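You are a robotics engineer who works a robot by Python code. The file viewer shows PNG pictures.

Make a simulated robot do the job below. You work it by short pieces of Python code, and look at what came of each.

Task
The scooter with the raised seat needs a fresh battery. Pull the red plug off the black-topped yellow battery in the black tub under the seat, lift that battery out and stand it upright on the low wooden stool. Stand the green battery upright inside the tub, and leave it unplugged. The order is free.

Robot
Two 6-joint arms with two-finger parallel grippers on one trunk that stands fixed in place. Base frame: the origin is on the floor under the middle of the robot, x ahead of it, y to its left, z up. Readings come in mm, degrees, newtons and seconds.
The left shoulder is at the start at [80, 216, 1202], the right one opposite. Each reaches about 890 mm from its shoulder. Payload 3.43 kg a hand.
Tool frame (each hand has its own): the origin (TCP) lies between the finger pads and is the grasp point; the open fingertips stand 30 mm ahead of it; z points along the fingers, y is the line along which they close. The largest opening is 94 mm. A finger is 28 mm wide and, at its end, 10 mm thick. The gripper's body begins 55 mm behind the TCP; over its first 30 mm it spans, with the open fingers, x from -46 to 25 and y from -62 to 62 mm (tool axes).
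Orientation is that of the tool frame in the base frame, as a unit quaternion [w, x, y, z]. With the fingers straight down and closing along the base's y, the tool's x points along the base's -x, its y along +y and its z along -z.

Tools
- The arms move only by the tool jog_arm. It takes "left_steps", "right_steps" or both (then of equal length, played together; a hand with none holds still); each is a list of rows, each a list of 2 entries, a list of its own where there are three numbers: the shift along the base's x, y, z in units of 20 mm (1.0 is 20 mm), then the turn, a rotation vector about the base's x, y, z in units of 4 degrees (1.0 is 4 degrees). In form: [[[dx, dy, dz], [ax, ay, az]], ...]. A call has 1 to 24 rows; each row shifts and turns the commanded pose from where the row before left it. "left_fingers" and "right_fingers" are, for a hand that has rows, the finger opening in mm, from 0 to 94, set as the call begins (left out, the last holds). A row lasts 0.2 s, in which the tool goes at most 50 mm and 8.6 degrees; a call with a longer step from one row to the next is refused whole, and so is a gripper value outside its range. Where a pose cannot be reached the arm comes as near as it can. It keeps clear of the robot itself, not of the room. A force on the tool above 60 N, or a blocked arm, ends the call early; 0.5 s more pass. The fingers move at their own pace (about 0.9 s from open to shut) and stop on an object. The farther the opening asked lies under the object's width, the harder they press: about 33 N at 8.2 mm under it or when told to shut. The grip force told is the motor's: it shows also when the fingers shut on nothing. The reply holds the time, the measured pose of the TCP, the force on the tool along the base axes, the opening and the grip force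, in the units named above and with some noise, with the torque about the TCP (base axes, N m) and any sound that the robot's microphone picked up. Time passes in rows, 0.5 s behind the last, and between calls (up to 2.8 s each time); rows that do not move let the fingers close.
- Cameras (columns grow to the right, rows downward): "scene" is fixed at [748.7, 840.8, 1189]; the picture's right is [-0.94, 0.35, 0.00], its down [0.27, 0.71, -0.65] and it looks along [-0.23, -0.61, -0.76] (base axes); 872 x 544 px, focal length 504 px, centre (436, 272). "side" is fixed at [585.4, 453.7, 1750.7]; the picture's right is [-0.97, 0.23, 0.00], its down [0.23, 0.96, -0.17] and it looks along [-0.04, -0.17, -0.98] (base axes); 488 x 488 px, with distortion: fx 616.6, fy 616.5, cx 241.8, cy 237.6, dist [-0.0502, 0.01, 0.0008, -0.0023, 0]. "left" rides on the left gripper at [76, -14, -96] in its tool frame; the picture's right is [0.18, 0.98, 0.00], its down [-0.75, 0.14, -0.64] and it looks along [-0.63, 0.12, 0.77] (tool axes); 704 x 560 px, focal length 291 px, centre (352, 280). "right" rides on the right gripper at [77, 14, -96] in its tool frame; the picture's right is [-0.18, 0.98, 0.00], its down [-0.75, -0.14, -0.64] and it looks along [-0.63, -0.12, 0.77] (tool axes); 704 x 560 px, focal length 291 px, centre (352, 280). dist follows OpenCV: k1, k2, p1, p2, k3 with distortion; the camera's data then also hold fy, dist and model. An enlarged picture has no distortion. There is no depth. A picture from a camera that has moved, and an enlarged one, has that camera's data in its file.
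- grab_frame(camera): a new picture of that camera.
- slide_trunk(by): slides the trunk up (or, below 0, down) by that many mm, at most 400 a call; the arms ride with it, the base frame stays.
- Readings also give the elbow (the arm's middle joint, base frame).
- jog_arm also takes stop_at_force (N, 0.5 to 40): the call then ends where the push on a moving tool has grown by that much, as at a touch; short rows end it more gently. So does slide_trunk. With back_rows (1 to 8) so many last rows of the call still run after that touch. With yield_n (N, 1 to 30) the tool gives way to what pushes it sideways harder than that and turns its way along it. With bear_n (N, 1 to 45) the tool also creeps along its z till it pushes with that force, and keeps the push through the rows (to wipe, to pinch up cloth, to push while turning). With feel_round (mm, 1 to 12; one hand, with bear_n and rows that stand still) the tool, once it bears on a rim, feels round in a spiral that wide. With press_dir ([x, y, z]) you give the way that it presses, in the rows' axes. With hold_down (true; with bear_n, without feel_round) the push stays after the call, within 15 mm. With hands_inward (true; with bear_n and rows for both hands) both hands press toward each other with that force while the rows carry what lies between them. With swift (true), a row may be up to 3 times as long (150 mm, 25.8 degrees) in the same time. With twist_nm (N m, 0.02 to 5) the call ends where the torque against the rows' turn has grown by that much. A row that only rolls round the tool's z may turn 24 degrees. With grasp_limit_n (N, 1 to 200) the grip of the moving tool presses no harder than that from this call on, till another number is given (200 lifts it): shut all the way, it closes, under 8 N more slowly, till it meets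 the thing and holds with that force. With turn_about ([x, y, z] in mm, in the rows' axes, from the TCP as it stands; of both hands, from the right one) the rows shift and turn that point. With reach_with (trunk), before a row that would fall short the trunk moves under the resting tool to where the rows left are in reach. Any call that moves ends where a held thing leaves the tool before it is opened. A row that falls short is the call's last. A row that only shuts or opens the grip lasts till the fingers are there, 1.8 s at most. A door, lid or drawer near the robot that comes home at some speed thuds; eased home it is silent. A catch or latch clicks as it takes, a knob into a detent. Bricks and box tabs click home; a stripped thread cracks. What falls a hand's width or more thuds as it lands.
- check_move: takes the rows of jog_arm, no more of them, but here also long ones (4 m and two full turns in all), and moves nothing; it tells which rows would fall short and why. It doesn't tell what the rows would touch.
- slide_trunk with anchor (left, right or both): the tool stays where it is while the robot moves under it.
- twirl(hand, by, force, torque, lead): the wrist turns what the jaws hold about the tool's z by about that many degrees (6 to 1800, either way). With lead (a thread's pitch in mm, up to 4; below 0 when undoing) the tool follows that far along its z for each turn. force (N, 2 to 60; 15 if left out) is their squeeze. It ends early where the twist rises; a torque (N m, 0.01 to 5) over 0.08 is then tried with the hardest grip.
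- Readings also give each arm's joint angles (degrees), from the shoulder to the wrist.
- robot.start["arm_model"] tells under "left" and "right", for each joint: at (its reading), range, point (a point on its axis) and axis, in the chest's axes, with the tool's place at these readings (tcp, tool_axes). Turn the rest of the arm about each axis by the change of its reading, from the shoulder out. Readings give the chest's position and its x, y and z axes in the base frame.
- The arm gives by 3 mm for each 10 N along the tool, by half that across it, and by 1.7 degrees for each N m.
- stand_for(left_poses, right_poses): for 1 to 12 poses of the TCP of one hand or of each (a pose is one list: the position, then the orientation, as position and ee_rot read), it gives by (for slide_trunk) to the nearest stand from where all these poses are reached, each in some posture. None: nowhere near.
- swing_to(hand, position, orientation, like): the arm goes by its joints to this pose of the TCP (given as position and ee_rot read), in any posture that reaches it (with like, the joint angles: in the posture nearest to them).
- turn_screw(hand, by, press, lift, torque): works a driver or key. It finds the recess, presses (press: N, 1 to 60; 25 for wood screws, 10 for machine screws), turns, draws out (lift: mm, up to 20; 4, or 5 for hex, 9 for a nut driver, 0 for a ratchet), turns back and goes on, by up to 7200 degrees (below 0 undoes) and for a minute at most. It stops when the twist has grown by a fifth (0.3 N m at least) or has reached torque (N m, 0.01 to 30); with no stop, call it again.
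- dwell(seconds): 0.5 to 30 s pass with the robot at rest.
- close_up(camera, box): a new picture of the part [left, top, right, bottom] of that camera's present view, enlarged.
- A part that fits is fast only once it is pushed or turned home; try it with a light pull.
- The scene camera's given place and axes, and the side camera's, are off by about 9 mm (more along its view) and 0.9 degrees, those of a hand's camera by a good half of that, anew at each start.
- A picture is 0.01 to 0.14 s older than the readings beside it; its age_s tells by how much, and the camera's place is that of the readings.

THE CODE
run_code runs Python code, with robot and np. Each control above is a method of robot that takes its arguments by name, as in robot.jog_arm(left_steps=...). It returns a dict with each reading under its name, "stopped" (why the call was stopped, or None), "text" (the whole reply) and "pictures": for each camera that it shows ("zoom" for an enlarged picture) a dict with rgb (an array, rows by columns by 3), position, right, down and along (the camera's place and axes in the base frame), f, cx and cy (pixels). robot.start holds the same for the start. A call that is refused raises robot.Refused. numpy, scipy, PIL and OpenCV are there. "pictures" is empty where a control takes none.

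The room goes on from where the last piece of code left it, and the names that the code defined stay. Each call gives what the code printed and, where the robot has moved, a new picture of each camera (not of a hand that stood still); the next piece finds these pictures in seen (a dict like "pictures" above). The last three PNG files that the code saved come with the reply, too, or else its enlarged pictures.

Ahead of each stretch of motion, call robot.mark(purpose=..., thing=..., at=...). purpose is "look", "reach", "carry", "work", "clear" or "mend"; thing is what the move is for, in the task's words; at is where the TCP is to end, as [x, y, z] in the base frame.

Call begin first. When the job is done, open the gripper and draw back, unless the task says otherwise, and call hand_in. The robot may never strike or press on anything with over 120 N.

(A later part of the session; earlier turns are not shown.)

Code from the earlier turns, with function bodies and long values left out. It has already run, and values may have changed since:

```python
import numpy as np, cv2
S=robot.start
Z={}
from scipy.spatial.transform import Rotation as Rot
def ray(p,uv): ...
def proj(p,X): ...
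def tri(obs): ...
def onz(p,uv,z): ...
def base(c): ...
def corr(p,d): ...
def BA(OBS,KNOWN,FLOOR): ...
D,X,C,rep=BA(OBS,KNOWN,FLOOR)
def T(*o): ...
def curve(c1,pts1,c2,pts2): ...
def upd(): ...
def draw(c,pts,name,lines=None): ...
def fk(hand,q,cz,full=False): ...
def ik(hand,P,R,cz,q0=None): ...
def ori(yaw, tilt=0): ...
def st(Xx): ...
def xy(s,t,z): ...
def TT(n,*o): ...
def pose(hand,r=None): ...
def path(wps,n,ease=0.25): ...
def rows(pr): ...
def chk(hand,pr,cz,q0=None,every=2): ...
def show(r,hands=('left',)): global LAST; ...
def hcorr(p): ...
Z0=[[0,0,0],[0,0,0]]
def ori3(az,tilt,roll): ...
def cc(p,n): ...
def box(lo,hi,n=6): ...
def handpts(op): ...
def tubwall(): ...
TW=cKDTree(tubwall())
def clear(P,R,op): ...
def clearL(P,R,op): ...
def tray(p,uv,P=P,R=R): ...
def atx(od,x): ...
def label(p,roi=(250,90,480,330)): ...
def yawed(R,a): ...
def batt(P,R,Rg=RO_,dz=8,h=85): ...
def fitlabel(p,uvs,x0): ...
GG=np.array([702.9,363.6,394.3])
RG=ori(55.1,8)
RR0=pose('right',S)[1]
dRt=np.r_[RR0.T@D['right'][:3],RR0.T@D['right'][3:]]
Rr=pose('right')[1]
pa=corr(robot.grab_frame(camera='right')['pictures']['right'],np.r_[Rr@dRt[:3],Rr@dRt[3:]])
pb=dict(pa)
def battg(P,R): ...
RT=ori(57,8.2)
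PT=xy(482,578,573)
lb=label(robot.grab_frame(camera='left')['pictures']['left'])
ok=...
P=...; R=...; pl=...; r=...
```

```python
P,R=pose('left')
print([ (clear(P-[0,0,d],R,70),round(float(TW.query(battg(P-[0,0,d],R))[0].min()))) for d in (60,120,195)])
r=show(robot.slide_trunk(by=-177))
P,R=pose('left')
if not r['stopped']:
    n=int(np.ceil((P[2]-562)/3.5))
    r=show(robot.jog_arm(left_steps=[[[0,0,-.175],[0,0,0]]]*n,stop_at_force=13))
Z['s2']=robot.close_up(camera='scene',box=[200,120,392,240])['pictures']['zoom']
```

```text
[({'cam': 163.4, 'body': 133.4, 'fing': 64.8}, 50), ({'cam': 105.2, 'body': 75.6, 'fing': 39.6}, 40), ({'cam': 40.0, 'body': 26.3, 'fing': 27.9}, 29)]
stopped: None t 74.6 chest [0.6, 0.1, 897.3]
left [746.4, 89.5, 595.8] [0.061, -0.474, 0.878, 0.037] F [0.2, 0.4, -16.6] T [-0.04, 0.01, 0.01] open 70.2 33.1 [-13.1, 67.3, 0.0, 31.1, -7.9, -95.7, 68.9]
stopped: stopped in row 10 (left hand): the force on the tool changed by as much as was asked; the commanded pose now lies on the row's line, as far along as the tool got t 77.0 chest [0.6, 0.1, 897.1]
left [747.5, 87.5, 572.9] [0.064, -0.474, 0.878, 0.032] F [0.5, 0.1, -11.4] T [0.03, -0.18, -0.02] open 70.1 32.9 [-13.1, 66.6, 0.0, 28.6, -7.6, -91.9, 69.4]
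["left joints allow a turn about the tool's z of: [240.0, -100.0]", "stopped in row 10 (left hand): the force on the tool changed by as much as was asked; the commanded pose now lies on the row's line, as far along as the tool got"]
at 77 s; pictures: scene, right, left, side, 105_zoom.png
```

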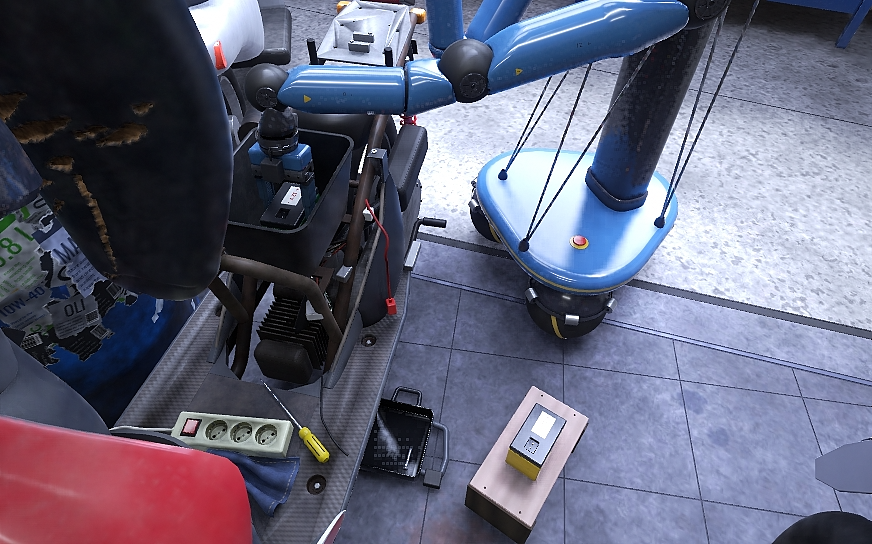

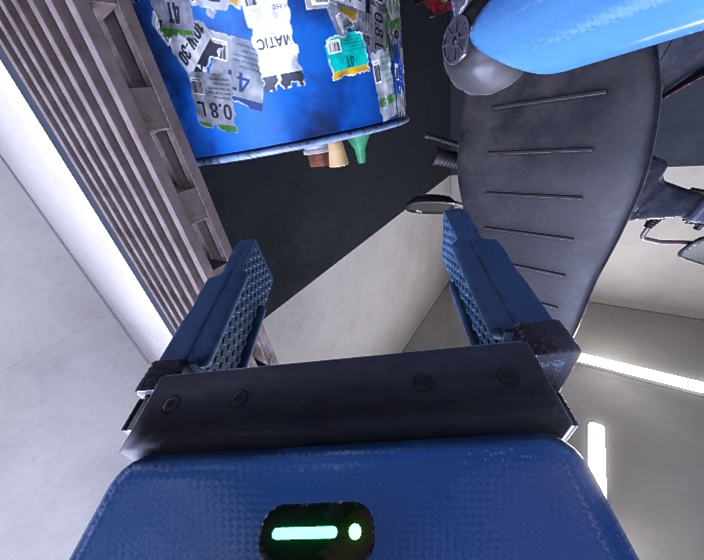

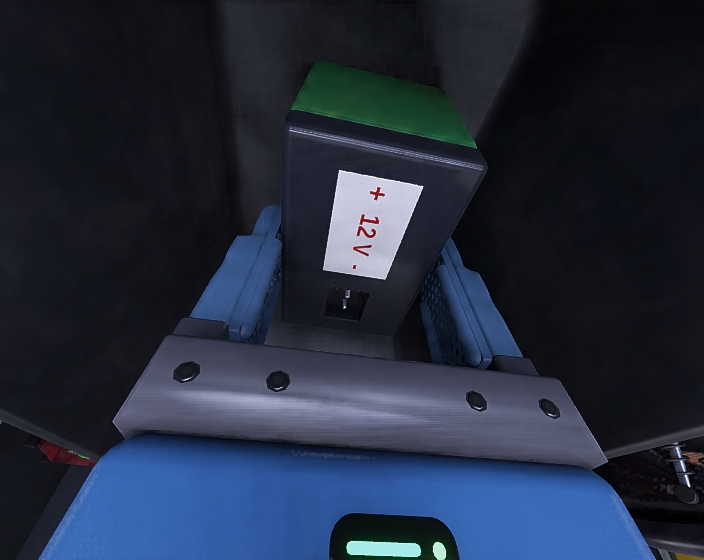

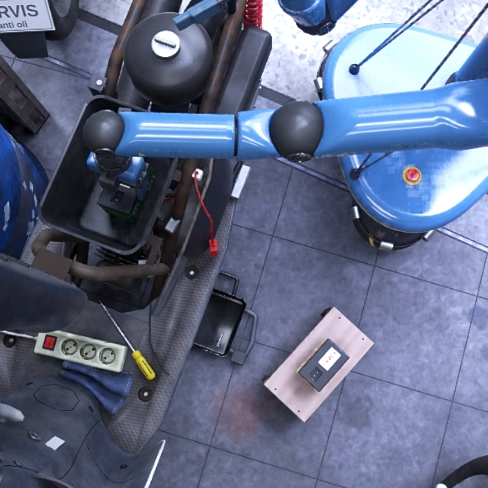

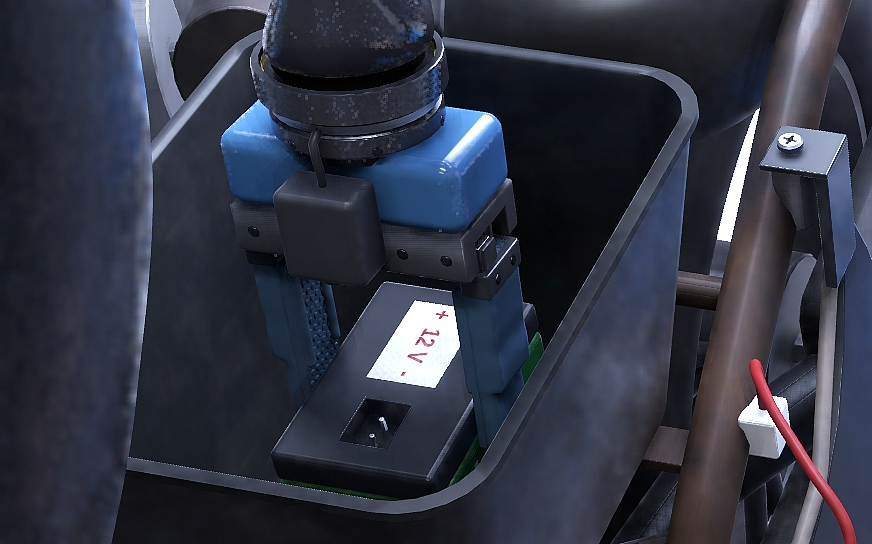

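```python
r=show(robot.jog_arm(left_steps=[[[0,0,-.2],[0,0,0]]]))
P,R=pose('left');print(clear(P,R,94))
if r['left_force'][2]>-9:
    robot.mark(purpose='clear',thing='green battery',at=(P+[0,0,280]).round().tolist())
    r=show(robot.jog_arm(left_steps=[Z0],left_fingers=94))
    if r['left_opening']>90:
        r=show(robot.slide_trunk(by=280),('left','right'))
Z['f1']=robot.close_up(camera='side',box=[30,85,240,295])['pictures']['zoom']
Z['f2']=robot.close_up(camera='scene',box=[200,110,440,330])['pictures']['zoom']
Z['f3']=robot.close_up(camera='scene',box=[150,330,620,544])['pictures']['zoom']
```

```text
stopped: None t 77.8 chest [0.7, -0.1, 896.1]
left [747.7, 87.1, 572.9] [0.066, -0.477, 0.876, 0.034] F [-1.6, 0.4, -2.8] T [0.02, -0.27, -0.04] open 70.1 32.8 [-13.2, 67.4, 0.0, 26.7, -7.9, -91.0, 69.9]
["left joints allow a turn about the tool's z of: [240.0, -100.0]"]
{'cam': 35.9, 'body': 26.9, 'fing': 17.2}
stopped: None t 80.6 chest [0.4, -0.2, 896.1]
left [746.1, 88.3, 572.3] [0.064, -0.476, 0.876, 0.037] F [-0.1, -0.4, 0.2] T [0.01, 0.0, -0.03] open 94.1 0.1 [-13.2, 67.7, 0.0, 25.9, -8.0, -91.0, 70.0]
["left joints allow a turn about the tool's z of: [240.0, -100.0]"]
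stopped: None t 84.7 chest [0.9, -0.0, 1175.1]
left [747.3, 88.6, 851.3] [0.064, -0.476, 0.876, 0.036] F [-0.2, 0.3, 0.9] T [-0.04, 0.0, -0.02] open 94.1 0.0 [-13.2, 67.6, 0.0, 26.1, -8.0, -90.9, 69.9]
right [559.6, -106.8, 1152.5] [0.639, -0.087, 0.761, 0.073] F [-0.3, 0.5, 1.0] T [0.03, 0.01, -0.01] open 93.8 0.2 [-12.8, 29.8, 0.0, 143.0, 0.2, -92.7, -0.1]
at 85 s; pictures: scene, right, left, side, 110_zoom.png, 111_zoom.png, 112_zoom.png
```

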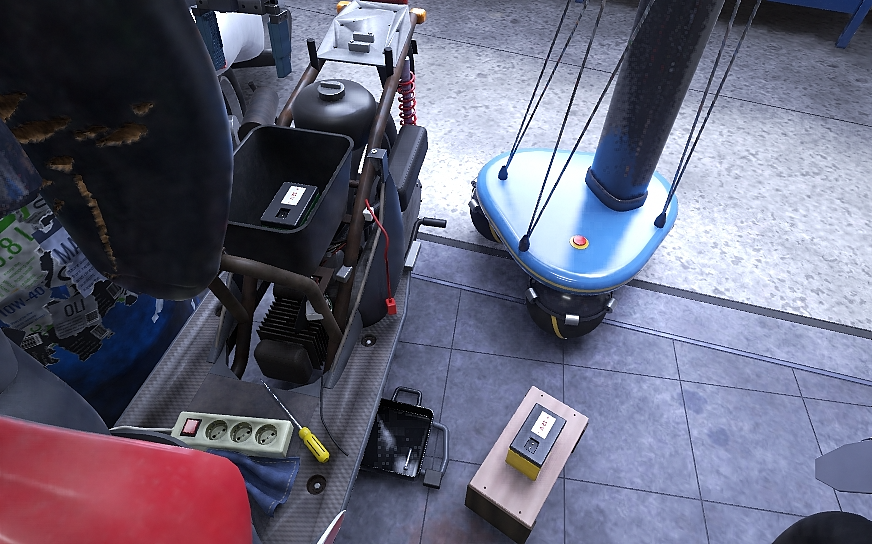

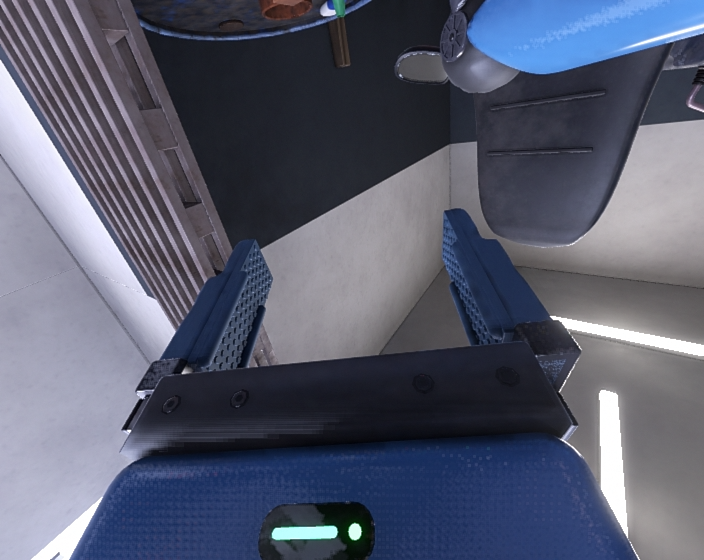

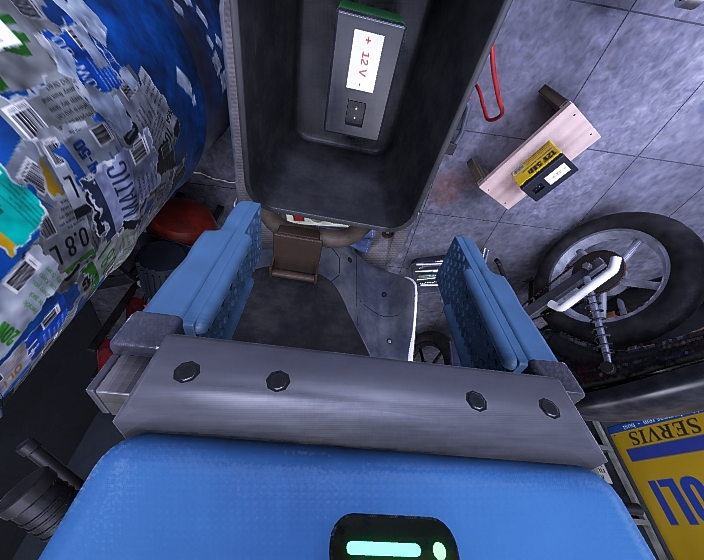

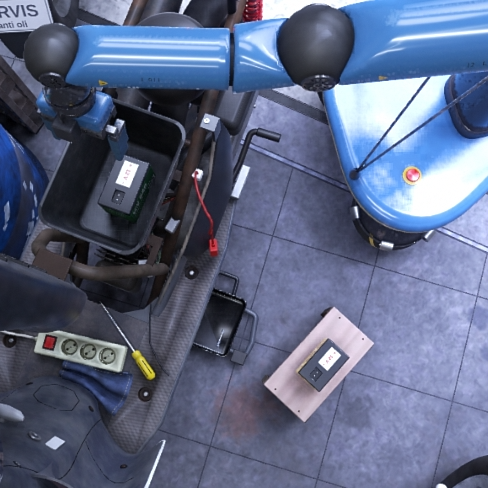

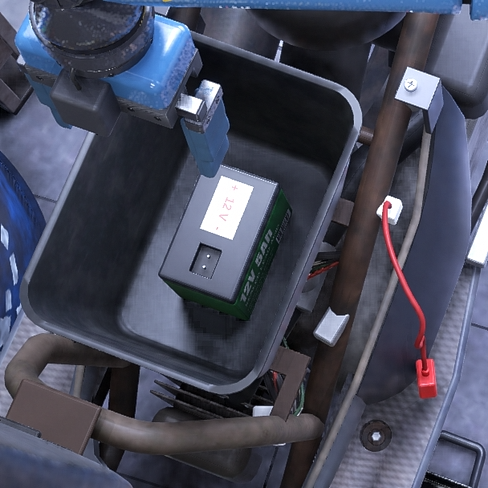

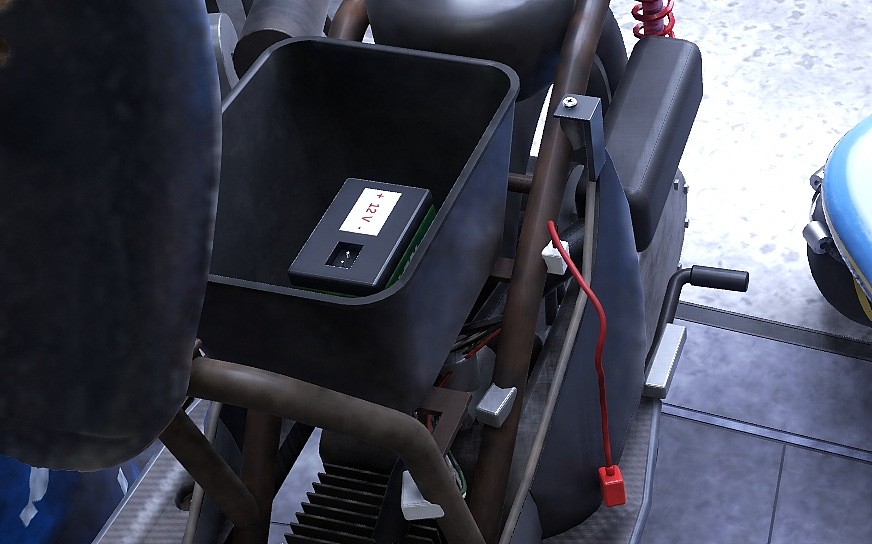

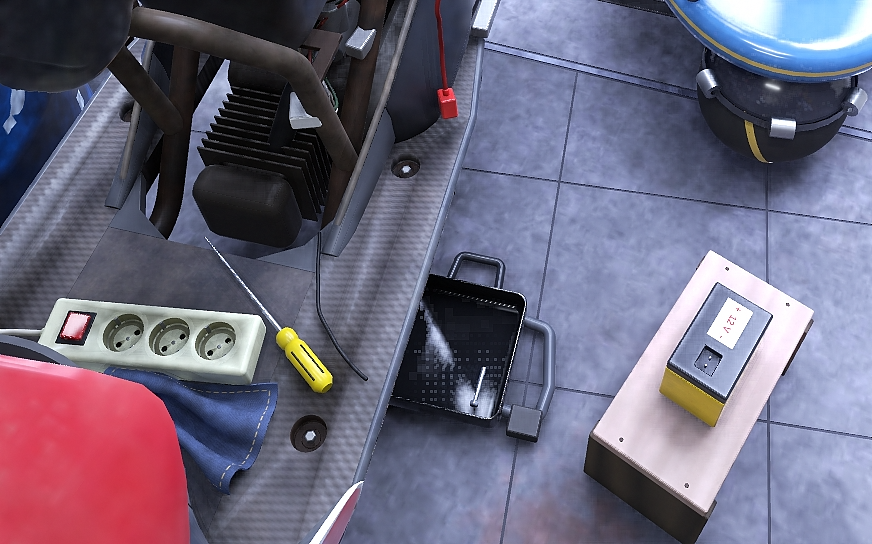

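Request:
hand_in()

```text
Handed in.
```

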